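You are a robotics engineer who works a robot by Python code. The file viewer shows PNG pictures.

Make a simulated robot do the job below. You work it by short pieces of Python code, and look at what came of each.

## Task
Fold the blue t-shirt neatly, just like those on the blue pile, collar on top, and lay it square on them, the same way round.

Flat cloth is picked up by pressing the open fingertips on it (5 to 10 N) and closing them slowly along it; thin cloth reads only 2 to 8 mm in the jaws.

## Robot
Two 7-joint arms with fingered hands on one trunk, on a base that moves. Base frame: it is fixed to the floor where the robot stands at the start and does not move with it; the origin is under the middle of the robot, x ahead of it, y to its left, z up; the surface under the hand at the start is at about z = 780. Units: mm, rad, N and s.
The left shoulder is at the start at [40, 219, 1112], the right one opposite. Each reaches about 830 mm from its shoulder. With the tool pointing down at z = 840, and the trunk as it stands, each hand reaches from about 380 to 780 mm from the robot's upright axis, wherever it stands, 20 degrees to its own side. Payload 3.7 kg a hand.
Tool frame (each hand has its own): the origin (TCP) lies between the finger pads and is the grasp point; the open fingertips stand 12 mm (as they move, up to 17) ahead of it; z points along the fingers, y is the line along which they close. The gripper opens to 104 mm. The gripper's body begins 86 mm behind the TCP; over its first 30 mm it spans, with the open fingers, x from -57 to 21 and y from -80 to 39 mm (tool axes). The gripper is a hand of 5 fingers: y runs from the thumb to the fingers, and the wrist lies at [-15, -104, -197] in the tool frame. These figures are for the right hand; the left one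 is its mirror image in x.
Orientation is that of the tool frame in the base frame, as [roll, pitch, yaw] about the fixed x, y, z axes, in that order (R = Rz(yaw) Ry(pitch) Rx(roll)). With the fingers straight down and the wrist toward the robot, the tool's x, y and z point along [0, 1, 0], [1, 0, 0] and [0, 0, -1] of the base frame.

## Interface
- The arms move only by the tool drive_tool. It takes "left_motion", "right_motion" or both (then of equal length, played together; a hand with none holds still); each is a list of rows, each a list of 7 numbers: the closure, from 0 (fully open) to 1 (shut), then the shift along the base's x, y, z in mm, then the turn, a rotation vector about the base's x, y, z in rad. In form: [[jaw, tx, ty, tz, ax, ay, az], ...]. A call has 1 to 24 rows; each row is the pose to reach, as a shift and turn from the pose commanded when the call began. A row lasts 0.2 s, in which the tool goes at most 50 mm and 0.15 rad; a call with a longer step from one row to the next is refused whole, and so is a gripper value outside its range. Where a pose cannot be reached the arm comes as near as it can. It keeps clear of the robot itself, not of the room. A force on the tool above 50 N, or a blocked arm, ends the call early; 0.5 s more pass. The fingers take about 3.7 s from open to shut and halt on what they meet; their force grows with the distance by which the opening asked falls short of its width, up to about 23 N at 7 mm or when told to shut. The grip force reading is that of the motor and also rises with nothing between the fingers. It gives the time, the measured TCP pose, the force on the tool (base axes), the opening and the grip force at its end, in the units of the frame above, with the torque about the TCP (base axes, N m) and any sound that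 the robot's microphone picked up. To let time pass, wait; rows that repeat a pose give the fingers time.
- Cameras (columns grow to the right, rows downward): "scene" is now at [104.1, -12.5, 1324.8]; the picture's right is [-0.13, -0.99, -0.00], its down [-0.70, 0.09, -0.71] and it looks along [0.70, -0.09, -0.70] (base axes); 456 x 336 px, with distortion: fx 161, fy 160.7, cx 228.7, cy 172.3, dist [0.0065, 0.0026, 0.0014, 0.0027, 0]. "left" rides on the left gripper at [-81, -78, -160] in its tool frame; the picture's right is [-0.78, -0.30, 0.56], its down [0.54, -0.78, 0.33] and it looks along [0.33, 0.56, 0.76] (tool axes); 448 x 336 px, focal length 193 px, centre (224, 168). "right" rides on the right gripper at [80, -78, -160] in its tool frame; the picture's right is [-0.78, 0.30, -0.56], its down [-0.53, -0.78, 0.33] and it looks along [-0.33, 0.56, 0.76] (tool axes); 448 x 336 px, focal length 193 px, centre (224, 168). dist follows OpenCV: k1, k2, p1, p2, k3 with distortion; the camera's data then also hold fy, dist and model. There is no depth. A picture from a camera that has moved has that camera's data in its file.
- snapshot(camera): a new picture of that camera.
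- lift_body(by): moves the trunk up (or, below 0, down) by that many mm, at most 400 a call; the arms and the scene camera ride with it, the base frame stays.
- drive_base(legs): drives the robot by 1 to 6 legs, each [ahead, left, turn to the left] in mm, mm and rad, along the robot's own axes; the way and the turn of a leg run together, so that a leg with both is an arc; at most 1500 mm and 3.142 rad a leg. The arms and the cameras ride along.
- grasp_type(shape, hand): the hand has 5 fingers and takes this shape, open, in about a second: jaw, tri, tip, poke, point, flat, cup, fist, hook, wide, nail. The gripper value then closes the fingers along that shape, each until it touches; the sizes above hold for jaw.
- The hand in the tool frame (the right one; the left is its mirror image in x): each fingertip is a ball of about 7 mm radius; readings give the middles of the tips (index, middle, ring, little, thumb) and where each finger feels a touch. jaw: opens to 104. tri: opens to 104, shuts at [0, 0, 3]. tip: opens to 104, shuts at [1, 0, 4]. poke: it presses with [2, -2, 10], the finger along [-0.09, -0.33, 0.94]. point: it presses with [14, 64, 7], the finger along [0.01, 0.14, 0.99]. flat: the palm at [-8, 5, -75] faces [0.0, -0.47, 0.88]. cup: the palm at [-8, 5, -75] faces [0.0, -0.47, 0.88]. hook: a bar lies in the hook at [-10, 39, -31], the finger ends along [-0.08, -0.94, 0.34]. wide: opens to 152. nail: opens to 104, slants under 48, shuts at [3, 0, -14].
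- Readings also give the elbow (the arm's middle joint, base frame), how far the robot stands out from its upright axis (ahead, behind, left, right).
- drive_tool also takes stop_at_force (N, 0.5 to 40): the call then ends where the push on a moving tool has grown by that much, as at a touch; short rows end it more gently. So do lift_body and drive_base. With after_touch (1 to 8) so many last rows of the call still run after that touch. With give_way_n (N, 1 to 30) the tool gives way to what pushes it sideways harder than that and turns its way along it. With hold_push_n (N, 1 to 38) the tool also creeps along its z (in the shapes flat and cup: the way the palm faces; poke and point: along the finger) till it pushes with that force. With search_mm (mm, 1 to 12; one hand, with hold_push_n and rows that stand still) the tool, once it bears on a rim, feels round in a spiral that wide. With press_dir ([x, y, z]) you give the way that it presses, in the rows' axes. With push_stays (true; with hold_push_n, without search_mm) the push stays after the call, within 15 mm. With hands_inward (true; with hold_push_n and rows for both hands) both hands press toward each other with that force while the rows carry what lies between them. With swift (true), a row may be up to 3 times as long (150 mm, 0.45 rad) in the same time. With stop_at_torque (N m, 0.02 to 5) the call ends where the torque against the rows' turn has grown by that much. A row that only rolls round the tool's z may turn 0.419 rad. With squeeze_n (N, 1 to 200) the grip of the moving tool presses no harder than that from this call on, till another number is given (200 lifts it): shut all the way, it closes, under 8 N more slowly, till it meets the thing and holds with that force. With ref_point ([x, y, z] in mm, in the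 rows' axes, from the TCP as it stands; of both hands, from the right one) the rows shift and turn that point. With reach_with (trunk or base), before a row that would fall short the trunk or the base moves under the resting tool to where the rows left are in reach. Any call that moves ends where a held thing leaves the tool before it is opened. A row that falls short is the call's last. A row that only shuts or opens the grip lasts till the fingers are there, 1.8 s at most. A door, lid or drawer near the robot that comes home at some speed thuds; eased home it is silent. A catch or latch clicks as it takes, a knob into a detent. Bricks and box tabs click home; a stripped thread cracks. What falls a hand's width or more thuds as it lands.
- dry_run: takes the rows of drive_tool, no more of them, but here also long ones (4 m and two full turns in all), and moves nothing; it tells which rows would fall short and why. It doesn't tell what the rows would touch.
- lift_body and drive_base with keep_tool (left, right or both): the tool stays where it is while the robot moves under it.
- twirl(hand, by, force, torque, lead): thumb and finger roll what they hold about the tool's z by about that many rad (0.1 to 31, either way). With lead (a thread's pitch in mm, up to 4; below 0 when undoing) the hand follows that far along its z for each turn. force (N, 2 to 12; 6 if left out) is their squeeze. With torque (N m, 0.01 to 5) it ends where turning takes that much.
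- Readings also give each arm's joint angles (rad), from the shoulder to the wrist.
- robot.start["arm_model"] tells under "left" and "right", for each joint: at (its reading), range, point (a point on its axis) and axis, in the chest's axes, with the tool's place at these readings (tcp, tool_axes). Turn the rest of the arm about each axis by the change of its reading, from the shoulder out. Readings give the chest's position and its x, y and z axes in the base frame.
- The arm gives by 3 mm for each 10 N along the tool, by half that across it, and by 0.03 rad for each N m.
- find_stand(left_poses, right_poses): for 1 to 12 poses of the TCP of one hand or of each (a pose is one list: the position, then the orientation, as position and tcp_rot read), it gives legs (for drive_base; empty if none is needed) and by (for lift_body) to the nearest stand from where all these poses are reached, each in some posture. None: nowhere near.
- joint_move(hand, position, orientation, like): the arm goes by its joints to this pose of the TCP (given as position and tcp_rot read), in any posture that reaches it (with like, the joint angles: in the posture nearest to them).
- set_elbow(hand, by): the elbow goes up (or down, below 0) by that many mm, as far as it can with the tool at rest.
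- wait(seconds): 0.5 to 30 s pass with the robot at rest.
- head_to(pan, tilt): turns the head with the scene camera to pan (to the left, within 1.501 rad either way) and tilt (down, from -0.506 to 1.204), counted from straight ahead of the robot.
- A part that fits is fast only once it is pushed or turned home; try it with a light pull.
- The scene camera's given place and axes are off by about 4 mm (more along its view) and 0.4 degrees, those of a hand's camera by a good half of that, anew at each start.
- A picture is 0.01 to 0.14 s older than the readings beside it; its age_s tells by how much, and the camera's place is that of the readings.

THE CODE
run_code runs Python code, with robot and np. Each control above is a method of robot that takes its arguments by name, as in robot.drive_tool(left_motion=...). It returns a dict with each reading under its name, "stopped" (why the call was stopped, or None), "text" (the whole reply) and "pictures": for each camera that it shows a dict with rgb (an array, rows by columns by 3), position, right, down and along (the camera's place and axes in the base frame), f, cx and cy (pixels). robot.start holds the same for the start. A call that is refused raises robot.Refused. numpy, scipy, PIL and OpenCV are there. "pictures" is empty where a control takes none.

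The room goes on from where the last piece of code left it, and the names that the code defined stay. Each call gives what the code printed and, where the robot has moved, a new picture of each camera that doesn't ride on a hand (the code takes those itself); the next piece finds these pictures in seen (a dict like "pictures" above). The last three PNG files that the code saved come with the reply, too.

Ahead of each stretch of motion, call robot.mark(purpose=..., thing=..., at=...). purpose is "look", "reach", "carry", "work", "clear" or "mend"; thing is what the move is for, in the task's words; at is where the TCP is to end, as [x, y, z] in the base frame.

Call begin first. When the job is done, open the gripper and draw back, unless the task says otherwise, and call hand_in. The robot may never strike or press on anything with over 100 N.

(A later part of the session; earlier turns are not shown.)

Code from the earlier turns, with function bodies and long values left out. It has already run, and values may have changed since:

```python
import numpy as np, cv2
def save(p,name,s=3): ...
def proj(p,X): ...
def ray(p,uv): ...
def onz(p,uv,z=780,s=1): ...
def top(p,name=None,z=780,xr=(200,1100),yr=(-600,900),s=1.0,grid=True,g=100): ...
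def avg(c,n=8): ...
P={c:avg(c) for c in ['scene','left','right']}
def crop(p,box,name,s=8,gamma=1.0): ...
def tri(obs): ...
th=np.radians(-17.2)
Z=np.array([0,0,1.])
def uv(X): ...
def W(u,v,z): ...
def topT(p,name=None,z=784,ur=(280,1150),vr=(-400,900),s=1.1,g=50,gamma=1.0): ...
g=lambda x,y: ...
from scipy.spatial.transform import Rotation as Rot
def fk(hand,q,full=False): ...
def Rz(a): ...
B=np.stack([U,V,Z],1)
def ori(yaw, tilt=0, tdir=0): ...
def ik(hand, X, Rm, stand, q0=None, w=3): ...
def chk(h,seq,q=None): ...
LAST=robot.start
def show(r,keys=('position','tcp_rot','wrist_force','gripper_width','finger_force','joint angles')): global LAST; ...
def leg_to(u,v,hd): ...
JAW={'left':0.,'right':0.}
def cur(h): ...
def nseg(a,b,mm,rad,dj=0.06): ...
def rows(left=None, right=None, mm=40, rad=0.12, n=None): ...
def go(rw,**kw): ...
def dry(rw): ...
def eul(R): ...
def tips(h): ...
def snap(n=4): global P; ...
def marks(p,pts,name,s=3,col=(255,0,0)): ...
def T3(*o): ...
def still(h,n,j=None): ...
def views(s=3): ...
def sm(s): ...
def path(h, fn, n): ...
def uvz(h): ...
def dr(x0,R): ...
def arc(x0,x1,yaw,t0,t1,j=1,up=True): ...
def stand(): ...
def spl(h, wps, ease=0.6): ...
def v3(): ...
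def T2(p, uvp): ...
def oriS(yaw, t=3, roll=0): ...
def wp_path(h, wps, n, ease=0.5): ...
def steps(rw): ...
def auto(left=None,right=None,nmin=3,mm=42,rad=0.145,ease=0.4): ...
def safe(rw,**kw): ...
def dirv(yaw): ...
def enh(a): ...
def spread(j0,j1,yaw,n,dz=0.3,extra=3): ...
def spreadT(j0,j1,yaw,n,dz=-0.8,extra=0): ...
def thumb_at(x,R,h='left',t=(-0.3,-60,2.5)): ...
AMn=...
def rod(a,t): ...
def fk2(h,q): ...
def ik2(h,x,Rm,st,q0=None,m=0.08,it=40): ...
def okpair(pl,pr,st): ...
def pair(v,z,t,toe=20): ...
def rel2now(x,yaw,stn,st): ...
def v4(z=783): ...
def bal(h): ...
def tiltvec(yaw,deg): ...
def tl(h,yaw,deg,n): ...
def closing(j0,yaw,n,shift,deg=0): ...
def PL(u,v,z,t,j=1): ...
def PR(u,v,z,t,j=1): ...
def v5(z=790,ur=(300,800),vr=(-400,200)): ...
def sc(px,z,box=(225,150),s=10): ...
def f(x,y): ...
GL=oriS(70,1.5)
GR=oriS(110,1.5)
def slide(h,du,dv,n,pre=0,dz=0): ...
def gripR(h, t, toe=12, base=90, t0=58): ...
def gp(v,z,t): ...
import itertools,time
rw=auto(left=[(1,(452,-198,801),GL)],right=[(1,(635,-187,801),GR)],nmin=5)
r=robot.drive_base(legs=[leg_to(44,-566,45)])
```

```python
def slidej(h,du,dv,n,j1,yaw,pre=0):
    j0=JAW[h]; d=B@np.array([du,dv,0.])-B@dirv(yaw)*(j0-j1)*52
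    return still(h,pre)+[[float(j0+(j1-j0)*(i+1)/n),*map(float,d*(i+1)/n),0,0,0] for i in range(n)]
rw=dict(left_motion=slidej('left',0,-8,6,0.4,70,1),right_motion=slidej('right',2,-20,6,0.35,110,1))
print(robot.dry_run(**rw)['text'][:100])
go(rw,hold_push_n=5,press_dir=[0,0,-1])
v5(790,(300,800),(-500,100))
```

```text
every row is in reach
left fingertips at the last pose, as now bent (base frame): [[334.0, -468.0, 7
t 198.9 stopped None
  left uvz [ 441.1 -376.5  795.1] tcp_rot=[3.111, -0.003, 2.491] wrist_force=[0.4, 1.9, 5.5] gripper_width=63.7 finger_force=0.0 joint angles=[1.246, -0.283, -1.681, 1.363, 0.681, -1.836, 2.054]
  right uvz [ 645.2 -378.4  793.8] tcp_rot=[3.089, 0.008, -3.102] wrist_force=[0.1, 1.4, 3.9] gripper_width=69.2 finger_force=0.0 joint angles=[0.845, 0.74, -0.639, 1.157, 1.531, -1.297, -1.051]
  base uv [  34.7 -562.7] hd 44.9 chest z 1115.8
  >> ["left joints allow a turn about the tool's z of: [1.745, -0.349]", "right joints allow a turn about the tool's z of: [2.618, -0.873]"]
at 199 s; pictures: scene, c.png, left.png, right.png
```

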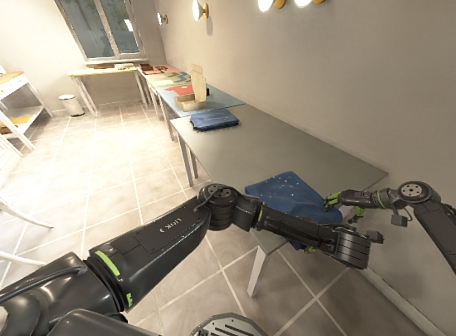

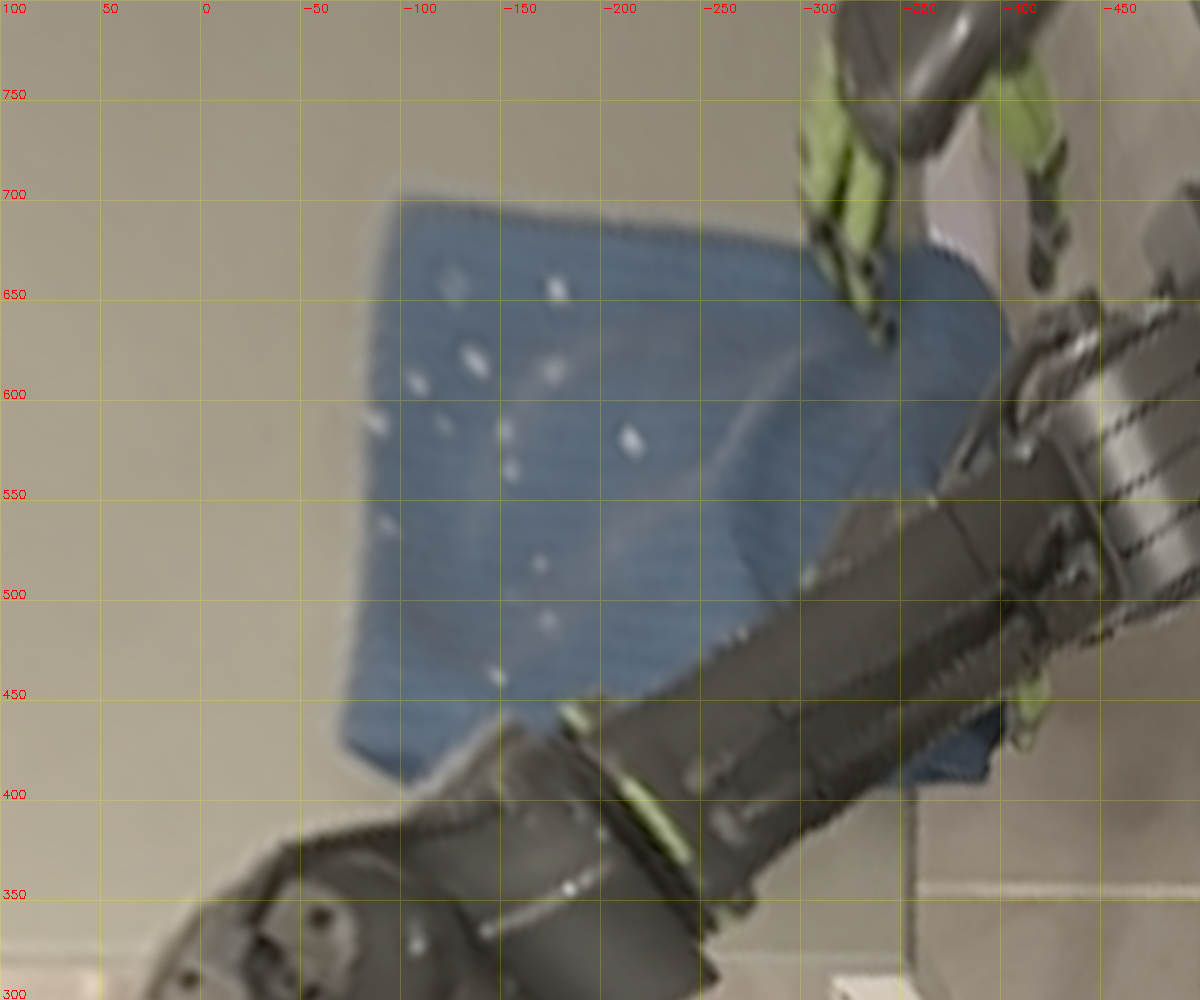

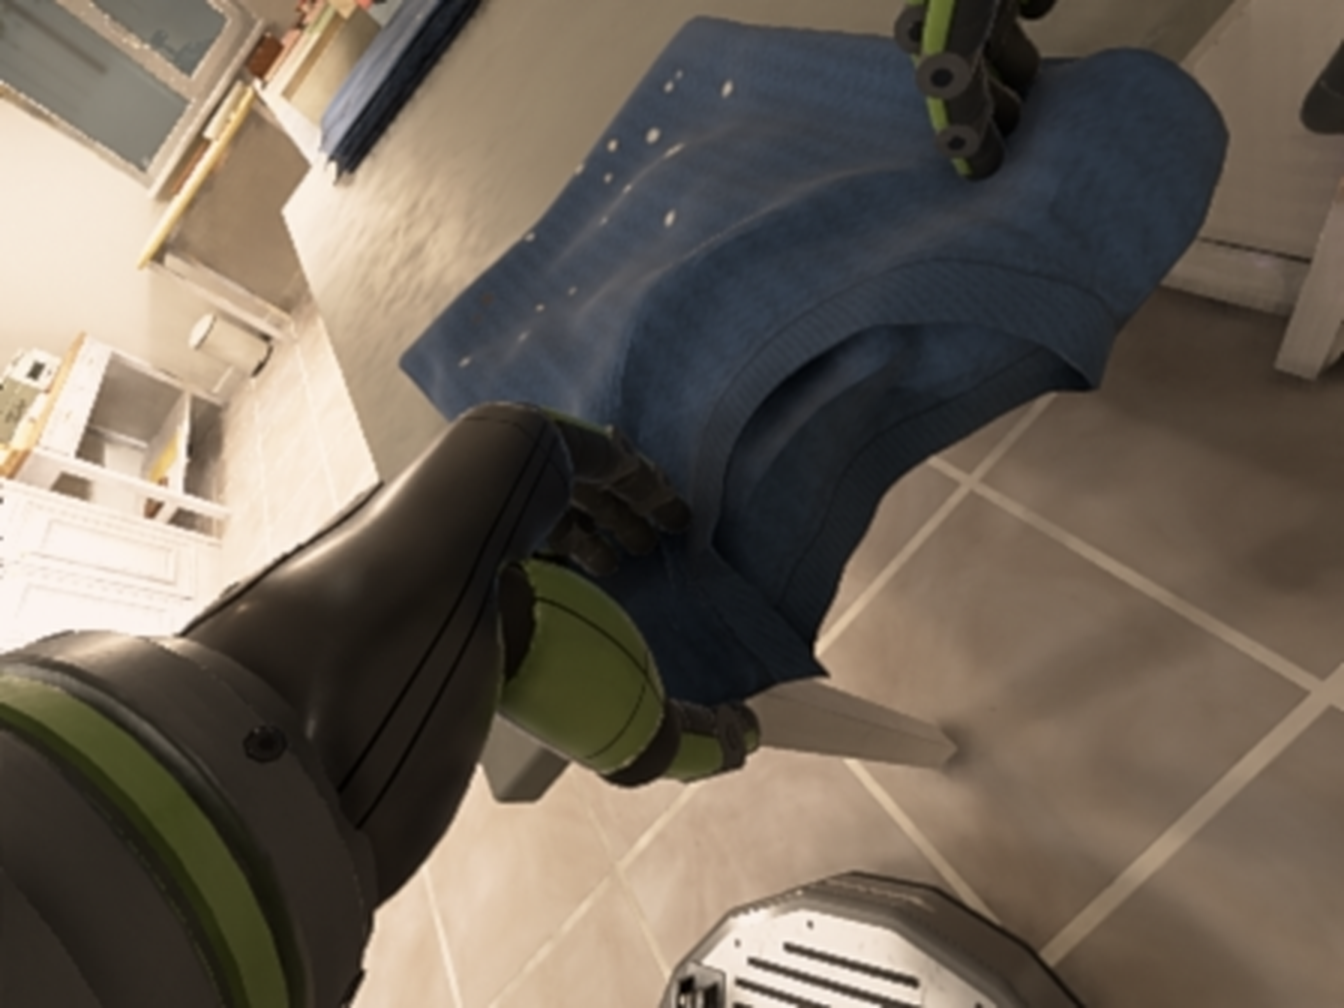

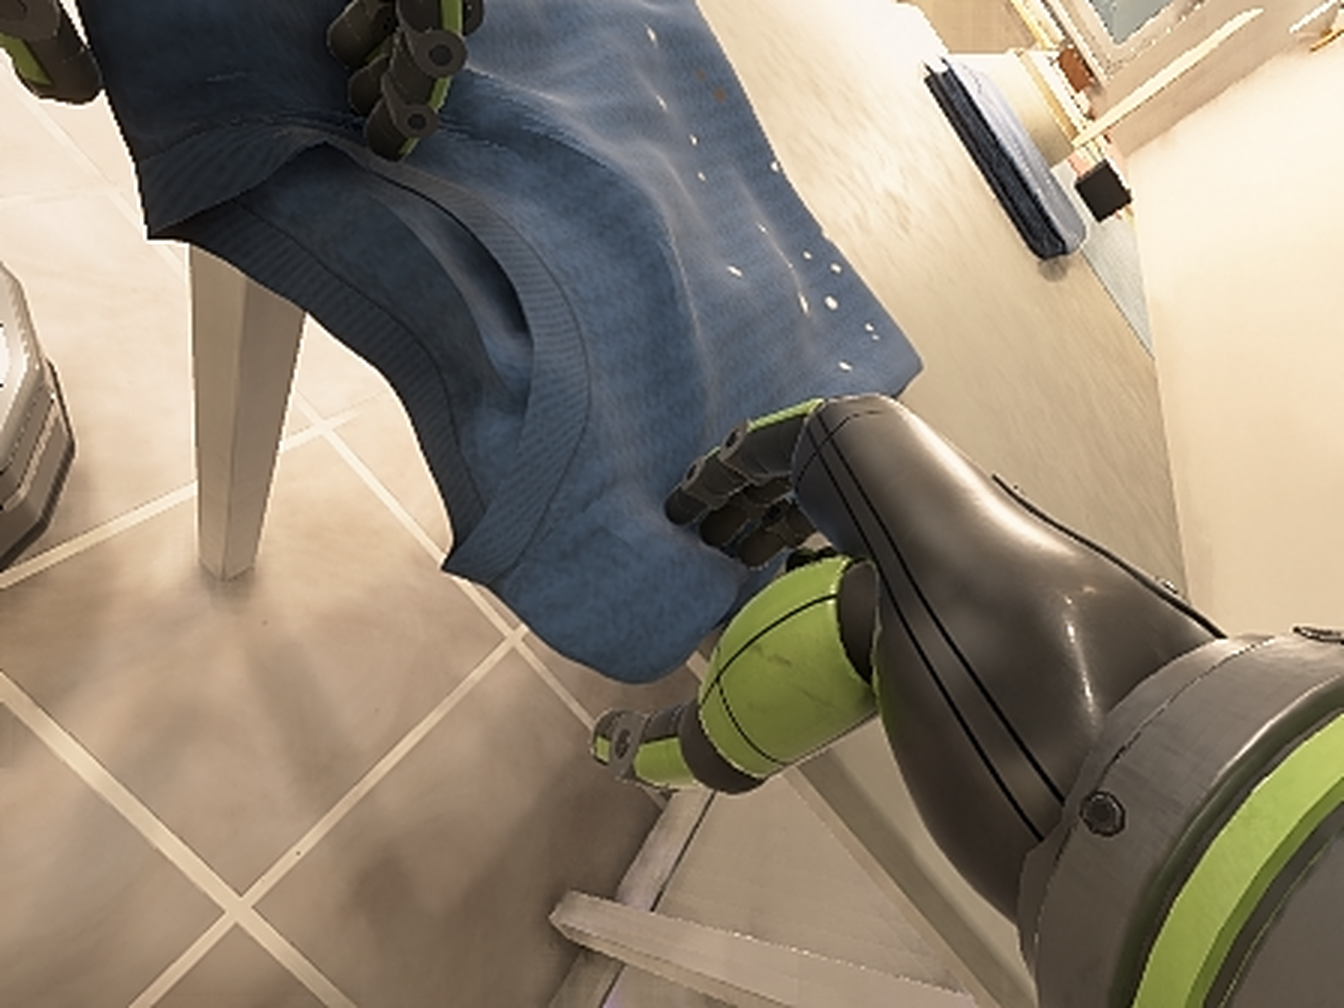

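```python
def gripR(h,t,toe=12,base=90,t0=70):
    y=base-toe if h=='left' else base+toe
    d=B@dirv(base); ax=np.cross(-Z,d)
    return Rot.from_rotvec(ax*np.radians(t-t0)).as_matrix()@ori(y,t0,y)
for bu,bv,hd in itertools.product((150,200,250),(-700,-750,-800),(40,50,60)):
    st=(bu,bv,hd,1116)
    o=[okpair(*gp(*p),st) for p in ((-440,780,70),(-366,765,70),(-378,786,70),(-345,950,55),(-320,1100,45))]
    if all(x is not None for x in o):
        mg=[min(np.min(np.minimum(x[i]-AMn[h][3][:,0],AMn[h][3][:,1]-x[i])) for x in o) for i,h in enumerate(('left','right'))]
        print(st,np.round(mg,2),o[1][0].round(2),o[1][1].round(2))
print(AMn['left'][3].T)
```

```text
(150, -700, 40, 1116) [0.08 0.41] [ 0.35  0.01 -1.32  1.23 -1.45 -1.93  1.72] [ 0.77  0.26 -1.04  0.44  0.03  1.25  0.8 ]
(150, -700, 50, 1116) [0.08 0.77] [ 0.45 -0.11 -1.51  1.11 -1.32 -1.91  1.78] [ 0.52  0.49 -0.7   0.81 -0.11  1.1   0.83]
(150, -750, 50, 1116) [0.08 0.5 ] [ 0.49 -0.04 -1.44  1.12 -1.3  -1.82  1.82] [ 0.68  0.35 -0.79  0.54 -0.08  1.16  0.8 ]
(150, -750, 60, 1116) [0.08 0.81] [ 0.49 -0.19 -1.5   0.97 -1.33 -1.71  1.87] [ 0.4   0.5  -0.4   0.84 -0.25  1.06  0.86]
(150, -800, 60, 1116) [0.09 0.55] [ 0.54 -0.15 -1.43  0.93 -1.31 -1.62  1.93] [ 0.59  0.41 -0.53  0.58 -0.2   1.11  0.81]
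(200, -700, 40, 1116) [0.08 0.75] [ 0.23  0.12 -1.29  1.42 -1.55 -1.93  1.67] [ 0.59  0.34 -0.89  0.84 -0.1   1.02  0.78]
(200, -700, 50, 1116) [0.08 0.78] [ 0.36  0.03 -1.49  1.32 -1.43 -1.93  1.72] [ 0.34  0.46 -0.54  1.06 -0.26  0.96  0.85]
(200, -750, 40, 1116) [0.08 0.52] [ 0.33  0.22 -1.32  1.44 -1.41 -1.93  1.72] [ 0.72  0.18 -0.93  0.56 -0.08  1.09  0.76]
(200, -750, 50, 1116) [0.08 0.77] [ 0.41  0.11 -1.44  1.34 -1.37 -1.86  1.76] [ 0.49  0.37 -0.63  0.87 -0.22  0.97  0.81]
(200, -750, 60, 1116) [0.08 0.77] [ 0.43 -0.02 -1.49  1.22 -1.39 -1.74  1.8 ] [ 0.24  0.43 -0.26  1.08 -0.41  0.93  0.9 ]
(200, -800, 50, 1116) [0.08 0.55] [ 0.45  0.17 -1.37  1.32 -1.34 -1.76  1.81] [ 0.66  0.23 -0.71  0.58 -0.19  1.04  0.76]
(200, -800, 60, 1116) [0.08 0.78] [ 0.47  0.03 -1.42  1.19 -1.37 -1.64  1.85] [ 0.41  0.37 -0.38  0.88 -0.35  0.94  0.84]
(250, -700, 40, 1116) [0.08 0.74] [ 0.12  0.23 -1.26  1.57 -1.64 -1.93  1.66] [ 0.43  0.33 -0.76  1.07 -0.25  0.88  0.8 ]
(250, -700, 50, 1116) [0.08 0.63] [ 0.27  0.16 -1.46  1.49 -1.52 -1.93  1.68] [ 0.2   0.39 -0.43  1.24 -0.42  0.86  0.89]
(250, -750, 40, 1116) [0.08 0.6 ] [ 0.21  0.33 -1.28  1.59 -1.5  -1.92  1.71] [ 0.55  0.2  -0.81  0.86 -0.23  0.91  0.77]
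(250, -750, 50, 1116) [0.08 0.72] [ 0.34  0.24 -1.43  1.5  -1.43 -1.88  1.74] [ 0.34  0.32 -0.51  1.08 -0.38  0.85  0.84]
(250, -750, 60, 1116) [0.09 0.63] [ 0.36  0.13 -1.47  1.41 -1.46 -1.74  1.76] [ 0.12  0.33 -0.17  1.25 -0.56  0.86  0.94]
(250, -800, 40, 1116) [0.08 0.43] [ 0.32  0.43 -1.32  1.59 -1.35 -1.92  1.78] [ 0.7   0.02 -0.83  0.52 -0.21  1.02  0.73]
(250, -800, 50, 1116) [0.08 0.62] [ 0.36  0.31 -1.35  1.49 -1.39 -1.78  1.79] [ 0.49  0.21 -0.58  0.86 -0.35  0.88  0.79]
(250, -800, 60, 1116) [0.11 0.69] [ 0.4   0.18 -1.39  1.38 -1.42 -1.65  1.82] [ 0.28  0.29 -0.27  1.08 -0.51  0.84  0.88]
[[-1.15192 -0.40143 -2.56563  0.03491 -2.86234 -2.00713 -3.00197]
 [ 2.96706  2.56563  2.56563  2.51327  2.86234  2.00713  3.00197]]
at 199 s; pictures: none, as the robot has not moved
```

```python
from scipy.spatial.transform import Slerp
def relpose(x,Rm,st):
    Rb=B@Rz(np.radians(st[2])); return Rb.T@(W(*x)-W(st[0],st[1],st[3])),Rb.T@Rm
def ikrel(h,Xc,Rc,q,m=0.06,it=30,k0=0.15):
    rg=AMn[h][3];lo,hi=rg[:,0]+m,rg[:,1]-m;mid=rg.mean(1);hw=(rg[:,1]-rg[:,0])/2;q=np.array(q,float)
    for k in range(it):
        T,A,ps,ax=fk2(h,q)
        e=np.r_[Xc-T,250*cv2.Rodrigues(Rc@A.T)[0].ravel()]
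        if np.linalg.norm(e)<0.5 and k>3: break
        J=np.vstack([np.cross(ax,T-ps).T,250*ax.T]);Jp=J.T@np.linalg.inv(J@J.T+100*np.eye(6))
        g=-((q-mid)/hw)**5*k0*(k<4)
        dq=Jp@e+(np.eye(7)-np.linalg.pinv(J)@J)@g
        q=np.clip(q+dq*min(1,0.25/np.abs(dq).max()),lo,hi)
    return q,np.linalg.norm(e),ps
def track(h,seq,q,n=14):
    out=[]
    for (X0,R0_),(X1,R1_) in zip(seq[:-1],seq[1:]):
        sl=Slerp([0,1],Rot.from_matrix([R0_,R1_]));em=0
        for s in np.linspace(0,1,n+1)[1:]:
            q,e,ps=ikrel(h,X0+(X1-X0)*s,sl(s).as_matrix(),q);em=max(em,e)
        out.append((q.round(2),round(em,1),ps[3].round(0)))
    return out
st0=(34.7,-562.7,44.9,1116)
def pp(h,u,z,t,base=-6):
    v=(685+(u-490)*np.tan(np.radians(base)))+(100 if h=='left' else -100)
    return (u+(10 if h=='left' else -10),v,z),gripR(h,t,base=base)
for st in ((200,-750,55,1116),(280,-800,65,1116)):
  for i,h in enumerate(('left','right')):
    seq=[relpose(uvz(h),cur(h)[1],st0)]+[relpose(*gp(*p)[i],st) for p in ((-440,780,70),(-378,786,70),(-345,950,55),(-320,1100,45))]
    sp=(-80,740,-6,1216)
    seq+=[relpose(*pp(h,*p),sp) for p in ((780,1190,45),(640,960,45),(490,835,50))]
    print(st,h)
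    for o in track(h,seq,LAST[h+'_joint angles']): print('   ',*o)
```

```text
(200, -750, 55, 1116) left
    [ 1.07 -0.34 -2.51  1.37  0.32 -1.95  2.61] 175.3 [ 289.  103. -155.]
    [ 0.16 -0.02 -1.1   1.37 -1.74 -1.52  1.7 ] 202.1 [  98.  194. -311.]
    [ 0.25 -0.13 -0.91  1.96 -1.36 -1.42  0.98] 0.0 [ 127.  165. -300.]
    [ 0.73 -0.31 -0.72  2.05 -1.02 -1.77  0.53] 0.0 [ 248.  111. -212.]
    [ 1.56 -0.04 -0.76  0.16  0.97 -0.24 -0.12] 15.1 [353. 186.  23.]
    [ 0.71  0.26 -0.62  1.24 -0.19 -0.4   0.85] 1.0 [ 252.  290. -224.]
    [ 0.06  0.06 -0.25  1.52 -0.79 -0.06  0.94] 0.0 [  77.  235. -315.]
(200, -750, 55, 1116) right
    [ 0.12  0.15  0.27  1.27  2.06 -1.19 -1.85] 0.0 [  96. -270. -307.]
    [ 0.29  0.04  0.33  1.13  1.9  -1.21 -1.86] 0.0 [ 147. -236. -297.]
    [ 0.43  0.29 -0.01  1.66  1.45 -0.87 -0.87] 0.0 [ 182. -309. -267.]
    [ 0.9   0.44 -0.23  1.65  1.23 -1.05 -0.24] 0.0 [ 277. -349. -162.]
    [ 1.57 -0.06 -0.71  0.13  0.93 -0.23 -0.13] 12.8 [ 354. -186.   18.]
    [ 0.7   0.23 -0.6   1.23 -0.19 -0.4   0.82] 2.6 [ 253. -278. -225.]
    [ 0.06  0.04 -0.25  1.51 -0.8  -0.06  0.92] 0.0 [  78. -225. -314.]
(280, -800, 65, 1116) left
    [ 1.06 -0.28 -2.51  1.64 -0.1  -1.95  2.43] 215.1 [ 294.  119. -159.]
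    [ 0.16  0.15 -1.13  1.52 -1.68 -1.37  1.75] 7.4 [  99.  249. -310.]
    [ 0.24  0.02 -0.87  2.09 -1.15 -1.29  0.95] 0.0 [ 128.  210. -304.]
    [ 0.73 -0.2  -0.65  2.15 -0.76 -1.72  0.5 ] 0.0 [ 257.  145. -217.]
    [ 1.59 -0.07 -0.75  0.09  1.09 -0.22 -0.25] 11.4 [355. 196.  13.]
    [ 0.71  0.26 -0.63  1.24 -0.19 -0.4   0.85] 1.0 [ 253.  290. -223.]
    [ 0.06  0.06 -0.25  1.52 -0.8  -0.06  0.95] 0.0 [  77.  235. -315.]
(280, -800, 65, 1116) right
    [-0.07  0.05  0.29  1.51  2.06 -1.01 -1.9 ] 0.0 [  37. -239. -316.]
    [ 0.11 -0.03  0.3   1.38  1.94 -1.01 -1.89] 0.0 [  92. -215. -312.]
    [ 0.29  0.32 -0.04  1.88  1.19 -0.69 -0.6 ] 0.0 [ 144. -317. -282.]
    [ 0.81  0.44 -0.2   1.86  0.95 -1.08  0.01] 0.0 [ 262. -348. -183.]
    [ 1.57 -0.06 -0.67  0.13  0.91 -0.23 -0.14] 12.8 [ 354. -186.   17.]
    [ 0.7   0.22 -0.58  1.23 -0.18 -0.39  0.78] 2.6 [ 252. -275. -227.]
    [ 0.06  0.04 -0.24  1.51 -0.76 -0.05  0.89] 0.0 [  78. -225. -314.]
at 199 s; pictures: none, as the robot has not moved
```

```python
robot.mark(purpose='reach',thing='blue t-shirt',at=W(445,-440,790).tolist())
rw=auto(left=[(0.4,(441,-378,815),GL),(0.4,(436,-372,850),ori(70,14,90))],right=[(0.35,(645,-380,815),GR),(0.4,(647,-376,850),ori(110,14,90))],nmin=5)
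safe(rw)
r=robot.drive_base(legs=[leg_to(200,-755,55)]);show(r)
r=robot.head_to(pan=0.0,tilt=0.8);show(r)
views()
```

```text
t 201.5 stopped None
  left uvz [ 435.3 -373.8  848.3] tcp_rot=[2.921, -0.081, 2.497] wrist_force=[0.4, 0.0, 0.1] gripper_width=62.8 finger_force=0.0 joint angles=[1.37, -0.365, -1.721, 1.388, 0.707, -2.014, 2.058]
  right uvz [ 647.3 -377.6  846.5] tcp_rot=[2.919, 0.083, -3.103] wrist_force=[0.1, -0.3, 0.1] gripper_width=62.1 finger_force=0.1 joint angles=[0.787, 0.81, -0.513, 1.281, 1.648, -1.258, -1.084]
  base uv [  34.7 -562.8] hd 44.9 chest z 1115.3
  >> ["left joints allow a turn about the tool's z of: [3.316, 0.0]", "right joints allow a turn about the tool's z of: [3.84, -1.92]"]
t 204.0 stopped None
  left uvz [ 559.3 -497.8  847.7] tcp_rot=[2.919, -0.084, 2.682] wrist_force=[0.5, 0.2, 0.1] gripper_width=62.8 finger_force=0.2 joint angles=[1.368, -0.367, -1.721, 1.384, 0.705, -2.012, 2.058]
  right uvz [ 768.3 -462.7  846.5] tcp_rot=[2.919, 0.082, -2.918] wrist_force=[-0.1, -0.4, -0.2] gripper_width=62.1 finger_force=0.0 joint angles=[0.785, 0.812, -0.511, 1.281, 1.649, -1.258, -1.084]
  base uv [ 205.7 -752.5] hd 55.5 chest z 1115.5
t 205.2 stopped None
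  left uvz [ 558.7 -497.2  847.7] tcp_rot=[2.921, -0.082, 2.683] wrist_force=[0.3, 0.3, 0.1] gripper_width=62.8 finger_force=0.1 joint angles=[1.368, -0.367, -1.721, 1.386, 0.705, -2.012, 2.058]
  right uvz [ 767.7 -461.8  846.7] tcp_rot=[2.919, 0.084, -2.916] wrist_force=[0.5, -0.2, -0.2] gripper_width=62.1 finger_force=0.0 joint angles=[0.787, 0.812, -0.511, 1.281, 1.648, -1.258, -1.084]
  base uv [ 205.7 -752.5] hd 55.5 chest z 1115.3
at 205 s; pictures: scene, scene.png, left.png, right.png
```

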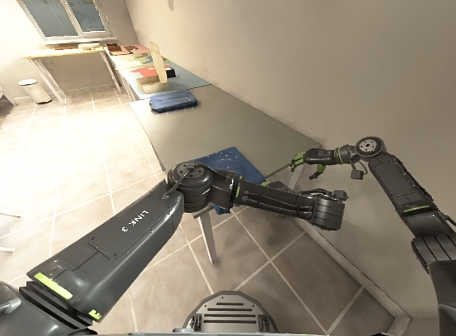

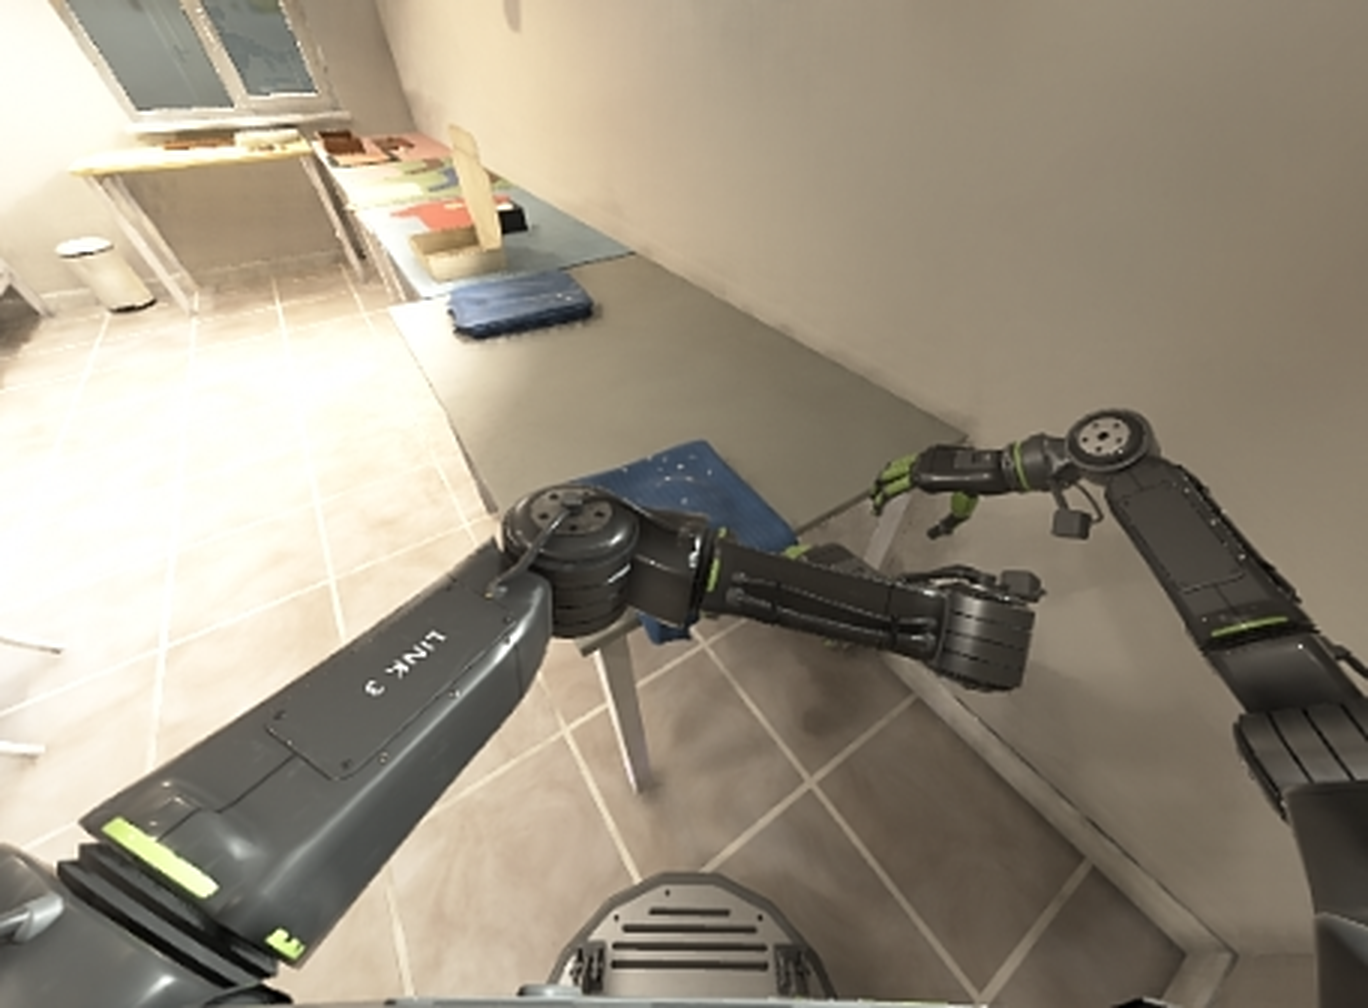

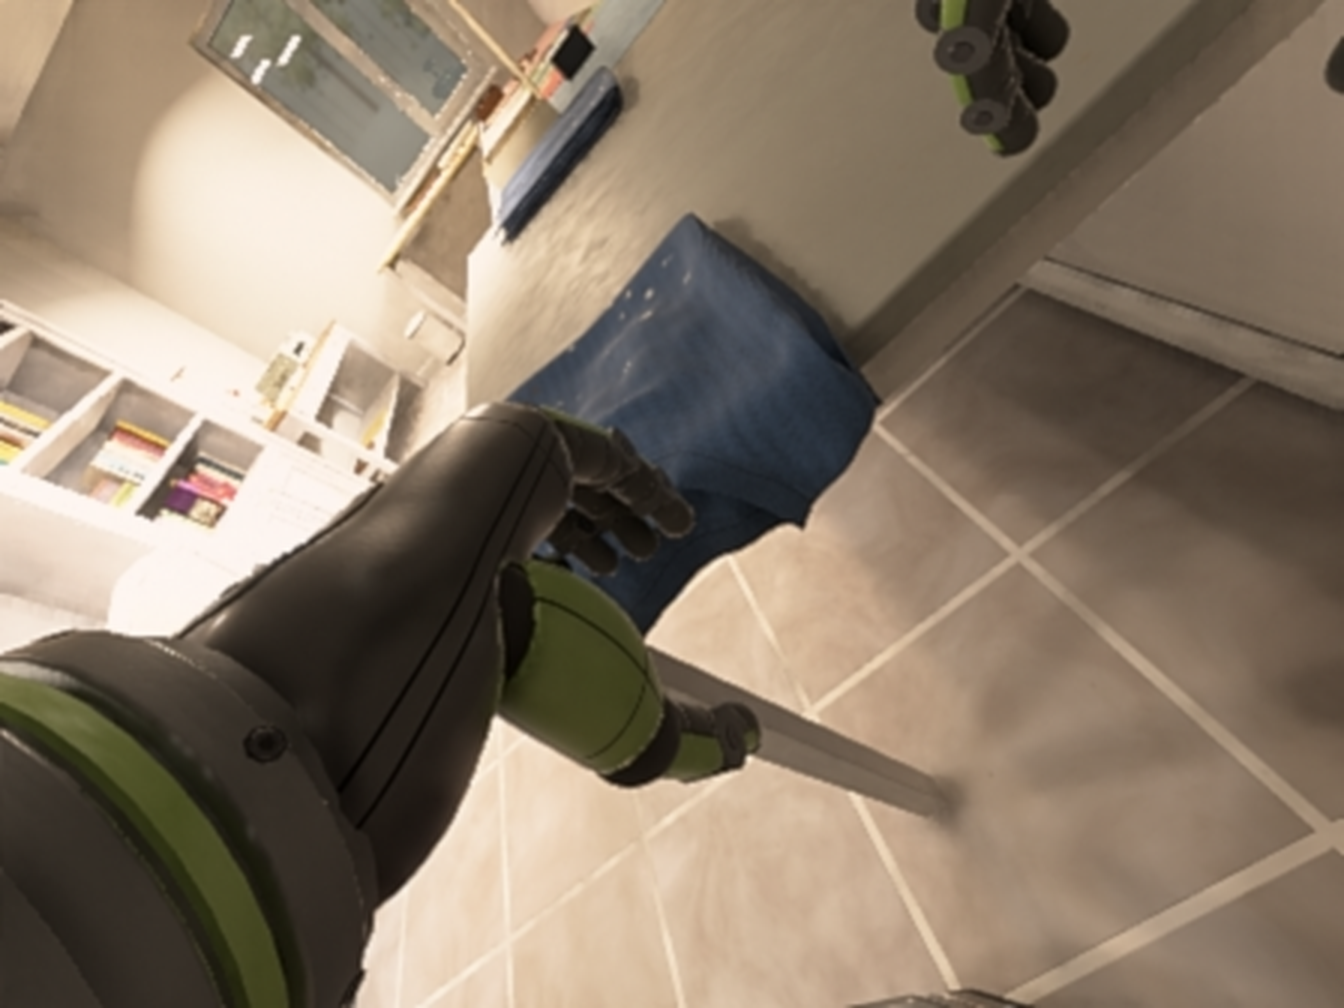

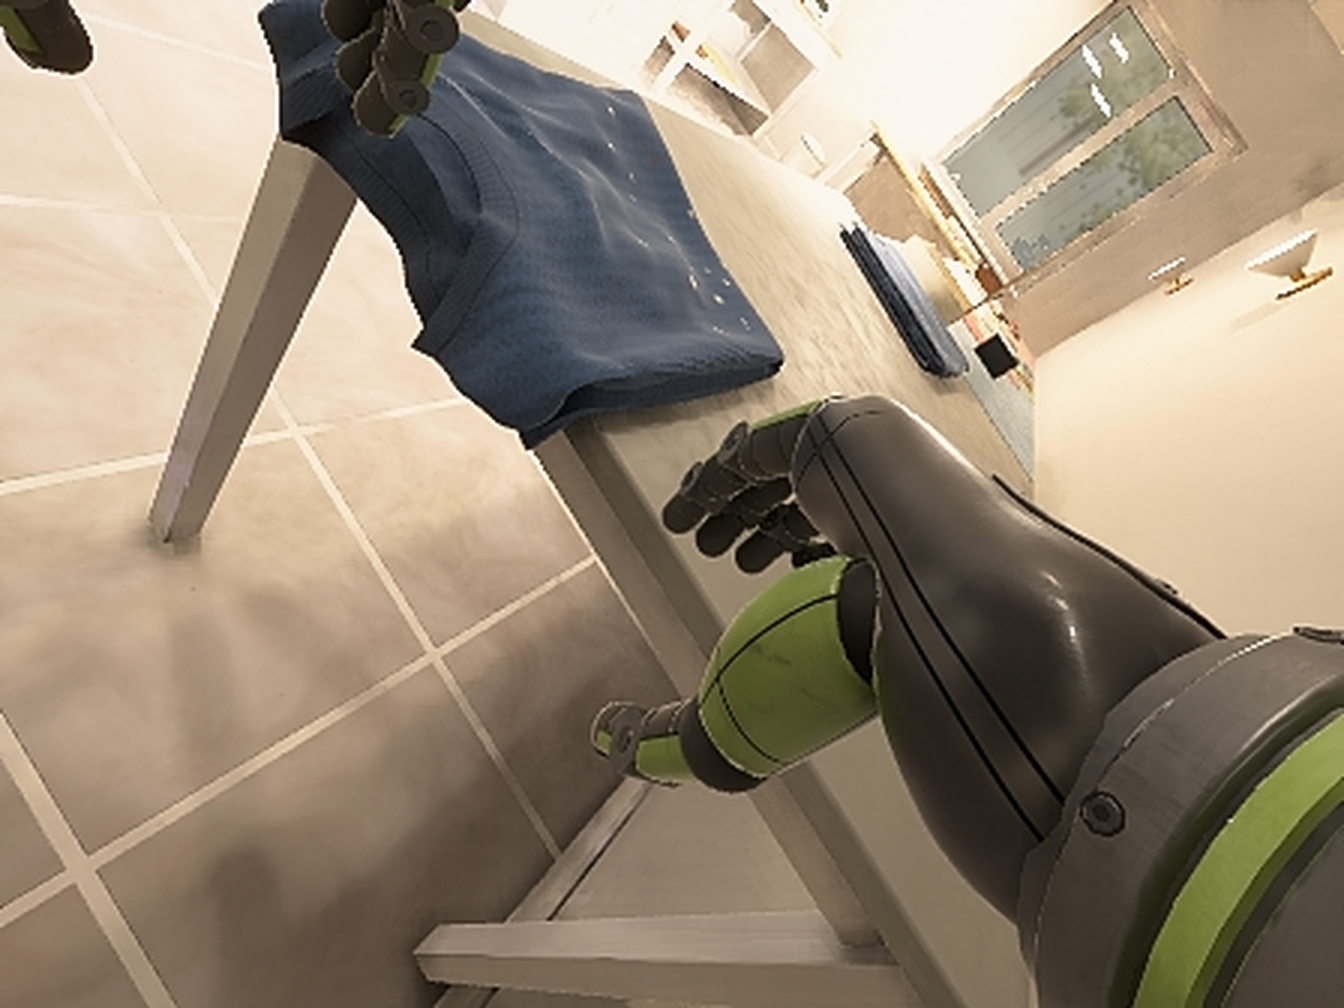

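```python
def stand():
    x,y,hd=LAST['robot x, y, heading'];a=uv([x,y,0]);return (a[0],a[1],np.degrees(hd-th),LAST['chest position'][2])
st=stand();print(st)
def chest2w(X): return np.array(LAST['chest position'])+np.array(LAST['chest axes']).T@X
CA=np.array(LAST['chest axes']).T
tgtL=((435,-450,790),gripR('left',70))
q1,e,ps=ikrel('left',*relpose(*tgtL,st),[0.3,0,-1.3,1.4,-1.5,-1.6,1.7]);print(q1.round(2),e)
q0=np.array(LAST['left_joint angles'])
for s in np.linspace(0,1,9):
    T,A,ps,ax=fk2('left',q0+(q1-q0)*s);print(round(s,2),uv(chest2w(T)),'z',(B.T@CA@A[:,2]).round(2),'y',(B.T@CA@A[:,1]).round(2),'elbow',uv(chest2w(ps[3])),'wrist',uv(chest2w(ps[5])))
rw=auto(left=[(0.45,*tgtL)],right=[(0.45,(650,-450,790),gripR('right',70))]);dry(rw)
```

```text
(np.float64(205.7), np.float64(-752.5), np.float64(55.47358071473899), 1115.3)
[ 0.15 -0.03 -1.33  1.42 -1.72 -1.72  1.61] 0.06840786071847071
0.0 [ 557.6 -499.   849.2] z [-0.04  0.23 -0.97] y [0.17 0.96 0.22] elbow [ 317.7 -445.6 1054.8] wrist [ 532.8 -642.  1019.3]
0.12 [ 576.  -485.9  832.6] z [ 0.08  0.27 -0.96] y [0.17 0.94 0.28] elbow [ 303.5 -444.6 1011.9] wrist [ 526.4 -634.5  992.3]
0.25 [ 584.3 -470.9  818.7] z [ 0.19  0.33 -0.93] y [0.15 0.92 0.36] elbow [ 285.2 -449.3  970. ] wrist [ 517.2 -628.7  962.2]
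0.38 [ 581.4 -455.2  806.9] z [ 0.26  0.41 -0.87] y [0.11 0.89 0.45] elbow [ 262.7 -459.4  930.4] wrist [ 504.6 -625.7  929.5]
0.5 [ 567.2 -441.2  797. ] z [ 0.29  0.51 -0.81] y [0.07 0.83 0.55] elbow [ 236.5 -474.8  894.3] wrist [ 488.  -625.9  895. ]
0.62 [ 543.  -431.8  789.5] z [ 0.3   0.63 -0.72] y [0.03 0.75 0.66] elbow [ 206.7 -494.9  862.7] wrist [ 467.1 -630.2  859.4]
0.75 [ 511.2 -429.8  785.3] z [ 0.27  0.74 -0.62] y [0.01 0.64 0.77] elbow [ 174.1 -518.9  836.6] wrist [ 441.6 -638.8  824. ]
0.88 [ 474.7 -437.7  785.1] z [ 0.23  0.84 -0.49] y [0.03 0.5  0.87] elbow [ 139.  -546.2  816.9] wrist [ 411.4 -652.2  790. ]
1.0 [ 437.1 -457.   789.2] z [ 0.19  0.92 -0.34] y [0.07 0.33 0.94] elbow [ 102.3 -575.8  804.2] wrist [ 376.5 -670.1  758.7]
9 rows: left hand would fall short: row 3, 4, 5, 6, 7, 8, 9 (row 3: joint 2, 6 at its end (1 is at the shoulder); short by 8.0 mm and 0.07 rad; another posture of the arm reaches the last pose; with reach_with the robot looks for a place from which the rows are in reach)
left fingertips at the last pose, as now bent (base frame): [[296.0, -547.0, 825.0], [281.0, -538.0, 825.0], [265.0, -533.0, 826.0], [247.0, -535.0, 830.0], [278.0, -567.0, 753.0]]
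right fingertips at the last pose, as now bent (base frame): [[484.0, -605.0, 825.0], [501.0, -606.0, 825.0], [517.0, -611.0, 827.0], [531.0, -623.0, 835.0], [487.0, -633.0, 753.0]]
at 205 s; pictures: scene
```

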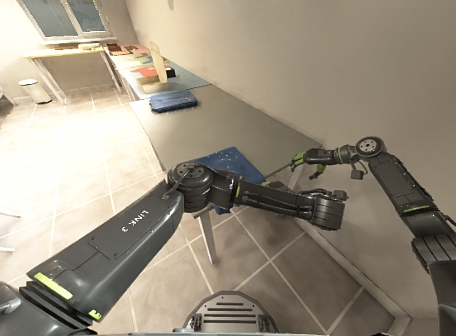

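```python
tgtL=((435,-465,790),gripR('left',70));tgtR=((650,-465,790),gripR('right',70))
q1,e,ps=ikrel('left',*relpose(*tgtL,st),[0.2,0,-1.2,1.4,-1.6,-1.6,1.7]);print(q1.round(2),e)
wl=[];wr=[]
pR,RRc=cur('right');slR=Slerp([0,1],Rot.from_matrix([RRc,tgtR[1]]));xR=uvz('right')
for s in np.linspace(0,1,7)[1:]:
    T,A,ps,ax=fk2('left',q0+(q1-q0)*s);wl.append((0.42,tuple(uv(chest2w(T))),CA@A))
    wr.append((0.42,(xR[0]+(650-xR[0])*s**2.5,xR[1]+(-465-xR[1])*s,xR[2]+(790-xR[2])*s),slR(s).as_matrix()))
wl[-1]=(0.42,*tgtL)
rw=auto(left=wl,right=wr,nmin=16);dry(rw)
```

```text
[ 0.08 -0.06 -1.28  1.4  -1.8  -1.68  1.62] 0.031923324185311526
16 rows: every row is in reach
left fingertips at the last pose, as now bent (base frame): [[292.0, -561.0, 825.0], [277.0, -553.0, 825.0], [260.0, -548.0, 826.0], [243.0, -550.0, 830.0], [273.0, -582.0, 753.0]]
right fingertips at the last pose, as now bent (base frame): [[479.0, -619.0, 825.0], [496.0, -621.0, 825.0], [513.0, -626.0, 827.0], [527.0, -638.0, 835.0], [483.0, -647.0, 753.0]]
at 205 s; pictures: scene
```

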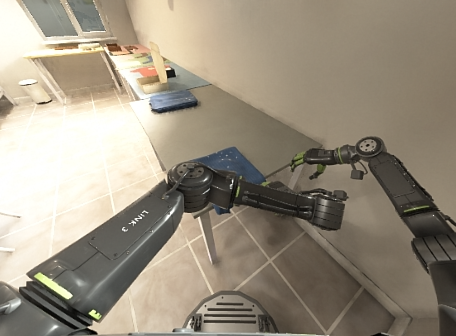

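```python
robot.mark(purpose='reach',thing='blue t-shirt',at=W(435,-465,790).tolist())
go(rw)
print(uv(LAST['left_elbow']),uv(LAST['right_elbow']))
snap(8)
for c in P: save(P[c],c+'.png',3)
```

```text
t 209.6 stopped None
  left uvz [ 434.9 -464.4  789.9] tcp_rot=[1.923, 0.001, 2.629] wrist_force=[0.9, 0.3, 0.3] gripper_width=60.3 finger_force=0.1 joint angles=[0.4, -0.012, -1.651, 1.428, -1.421, -2.009, 1.607]
  right uvz [ 650.3 -464.7  790.4] tcp_rot=[1.922, -0.002, 3.054] wrist_force=[0.4, -0.4, 0.2] gripper_width=61.2 finger_force=0.0 joint angles=[0.033, 0.314, 0.099, 1.375, 2.306, -1.044, -1.901]
  base uv [ 205.7 -752.5] hd 55.5 chest z 1115.4
  >> ["left joints allow a turn about the tool's z of: [4.014, -0.175]", "right joints allow a turn about the tool's z of: [1.745, -1.92]"]
[ 135.5 -516.   823.1] [ 507.7 -882.2  816. ]
at 210 s; pictures: scene, scene.png, left.png, right.png
```

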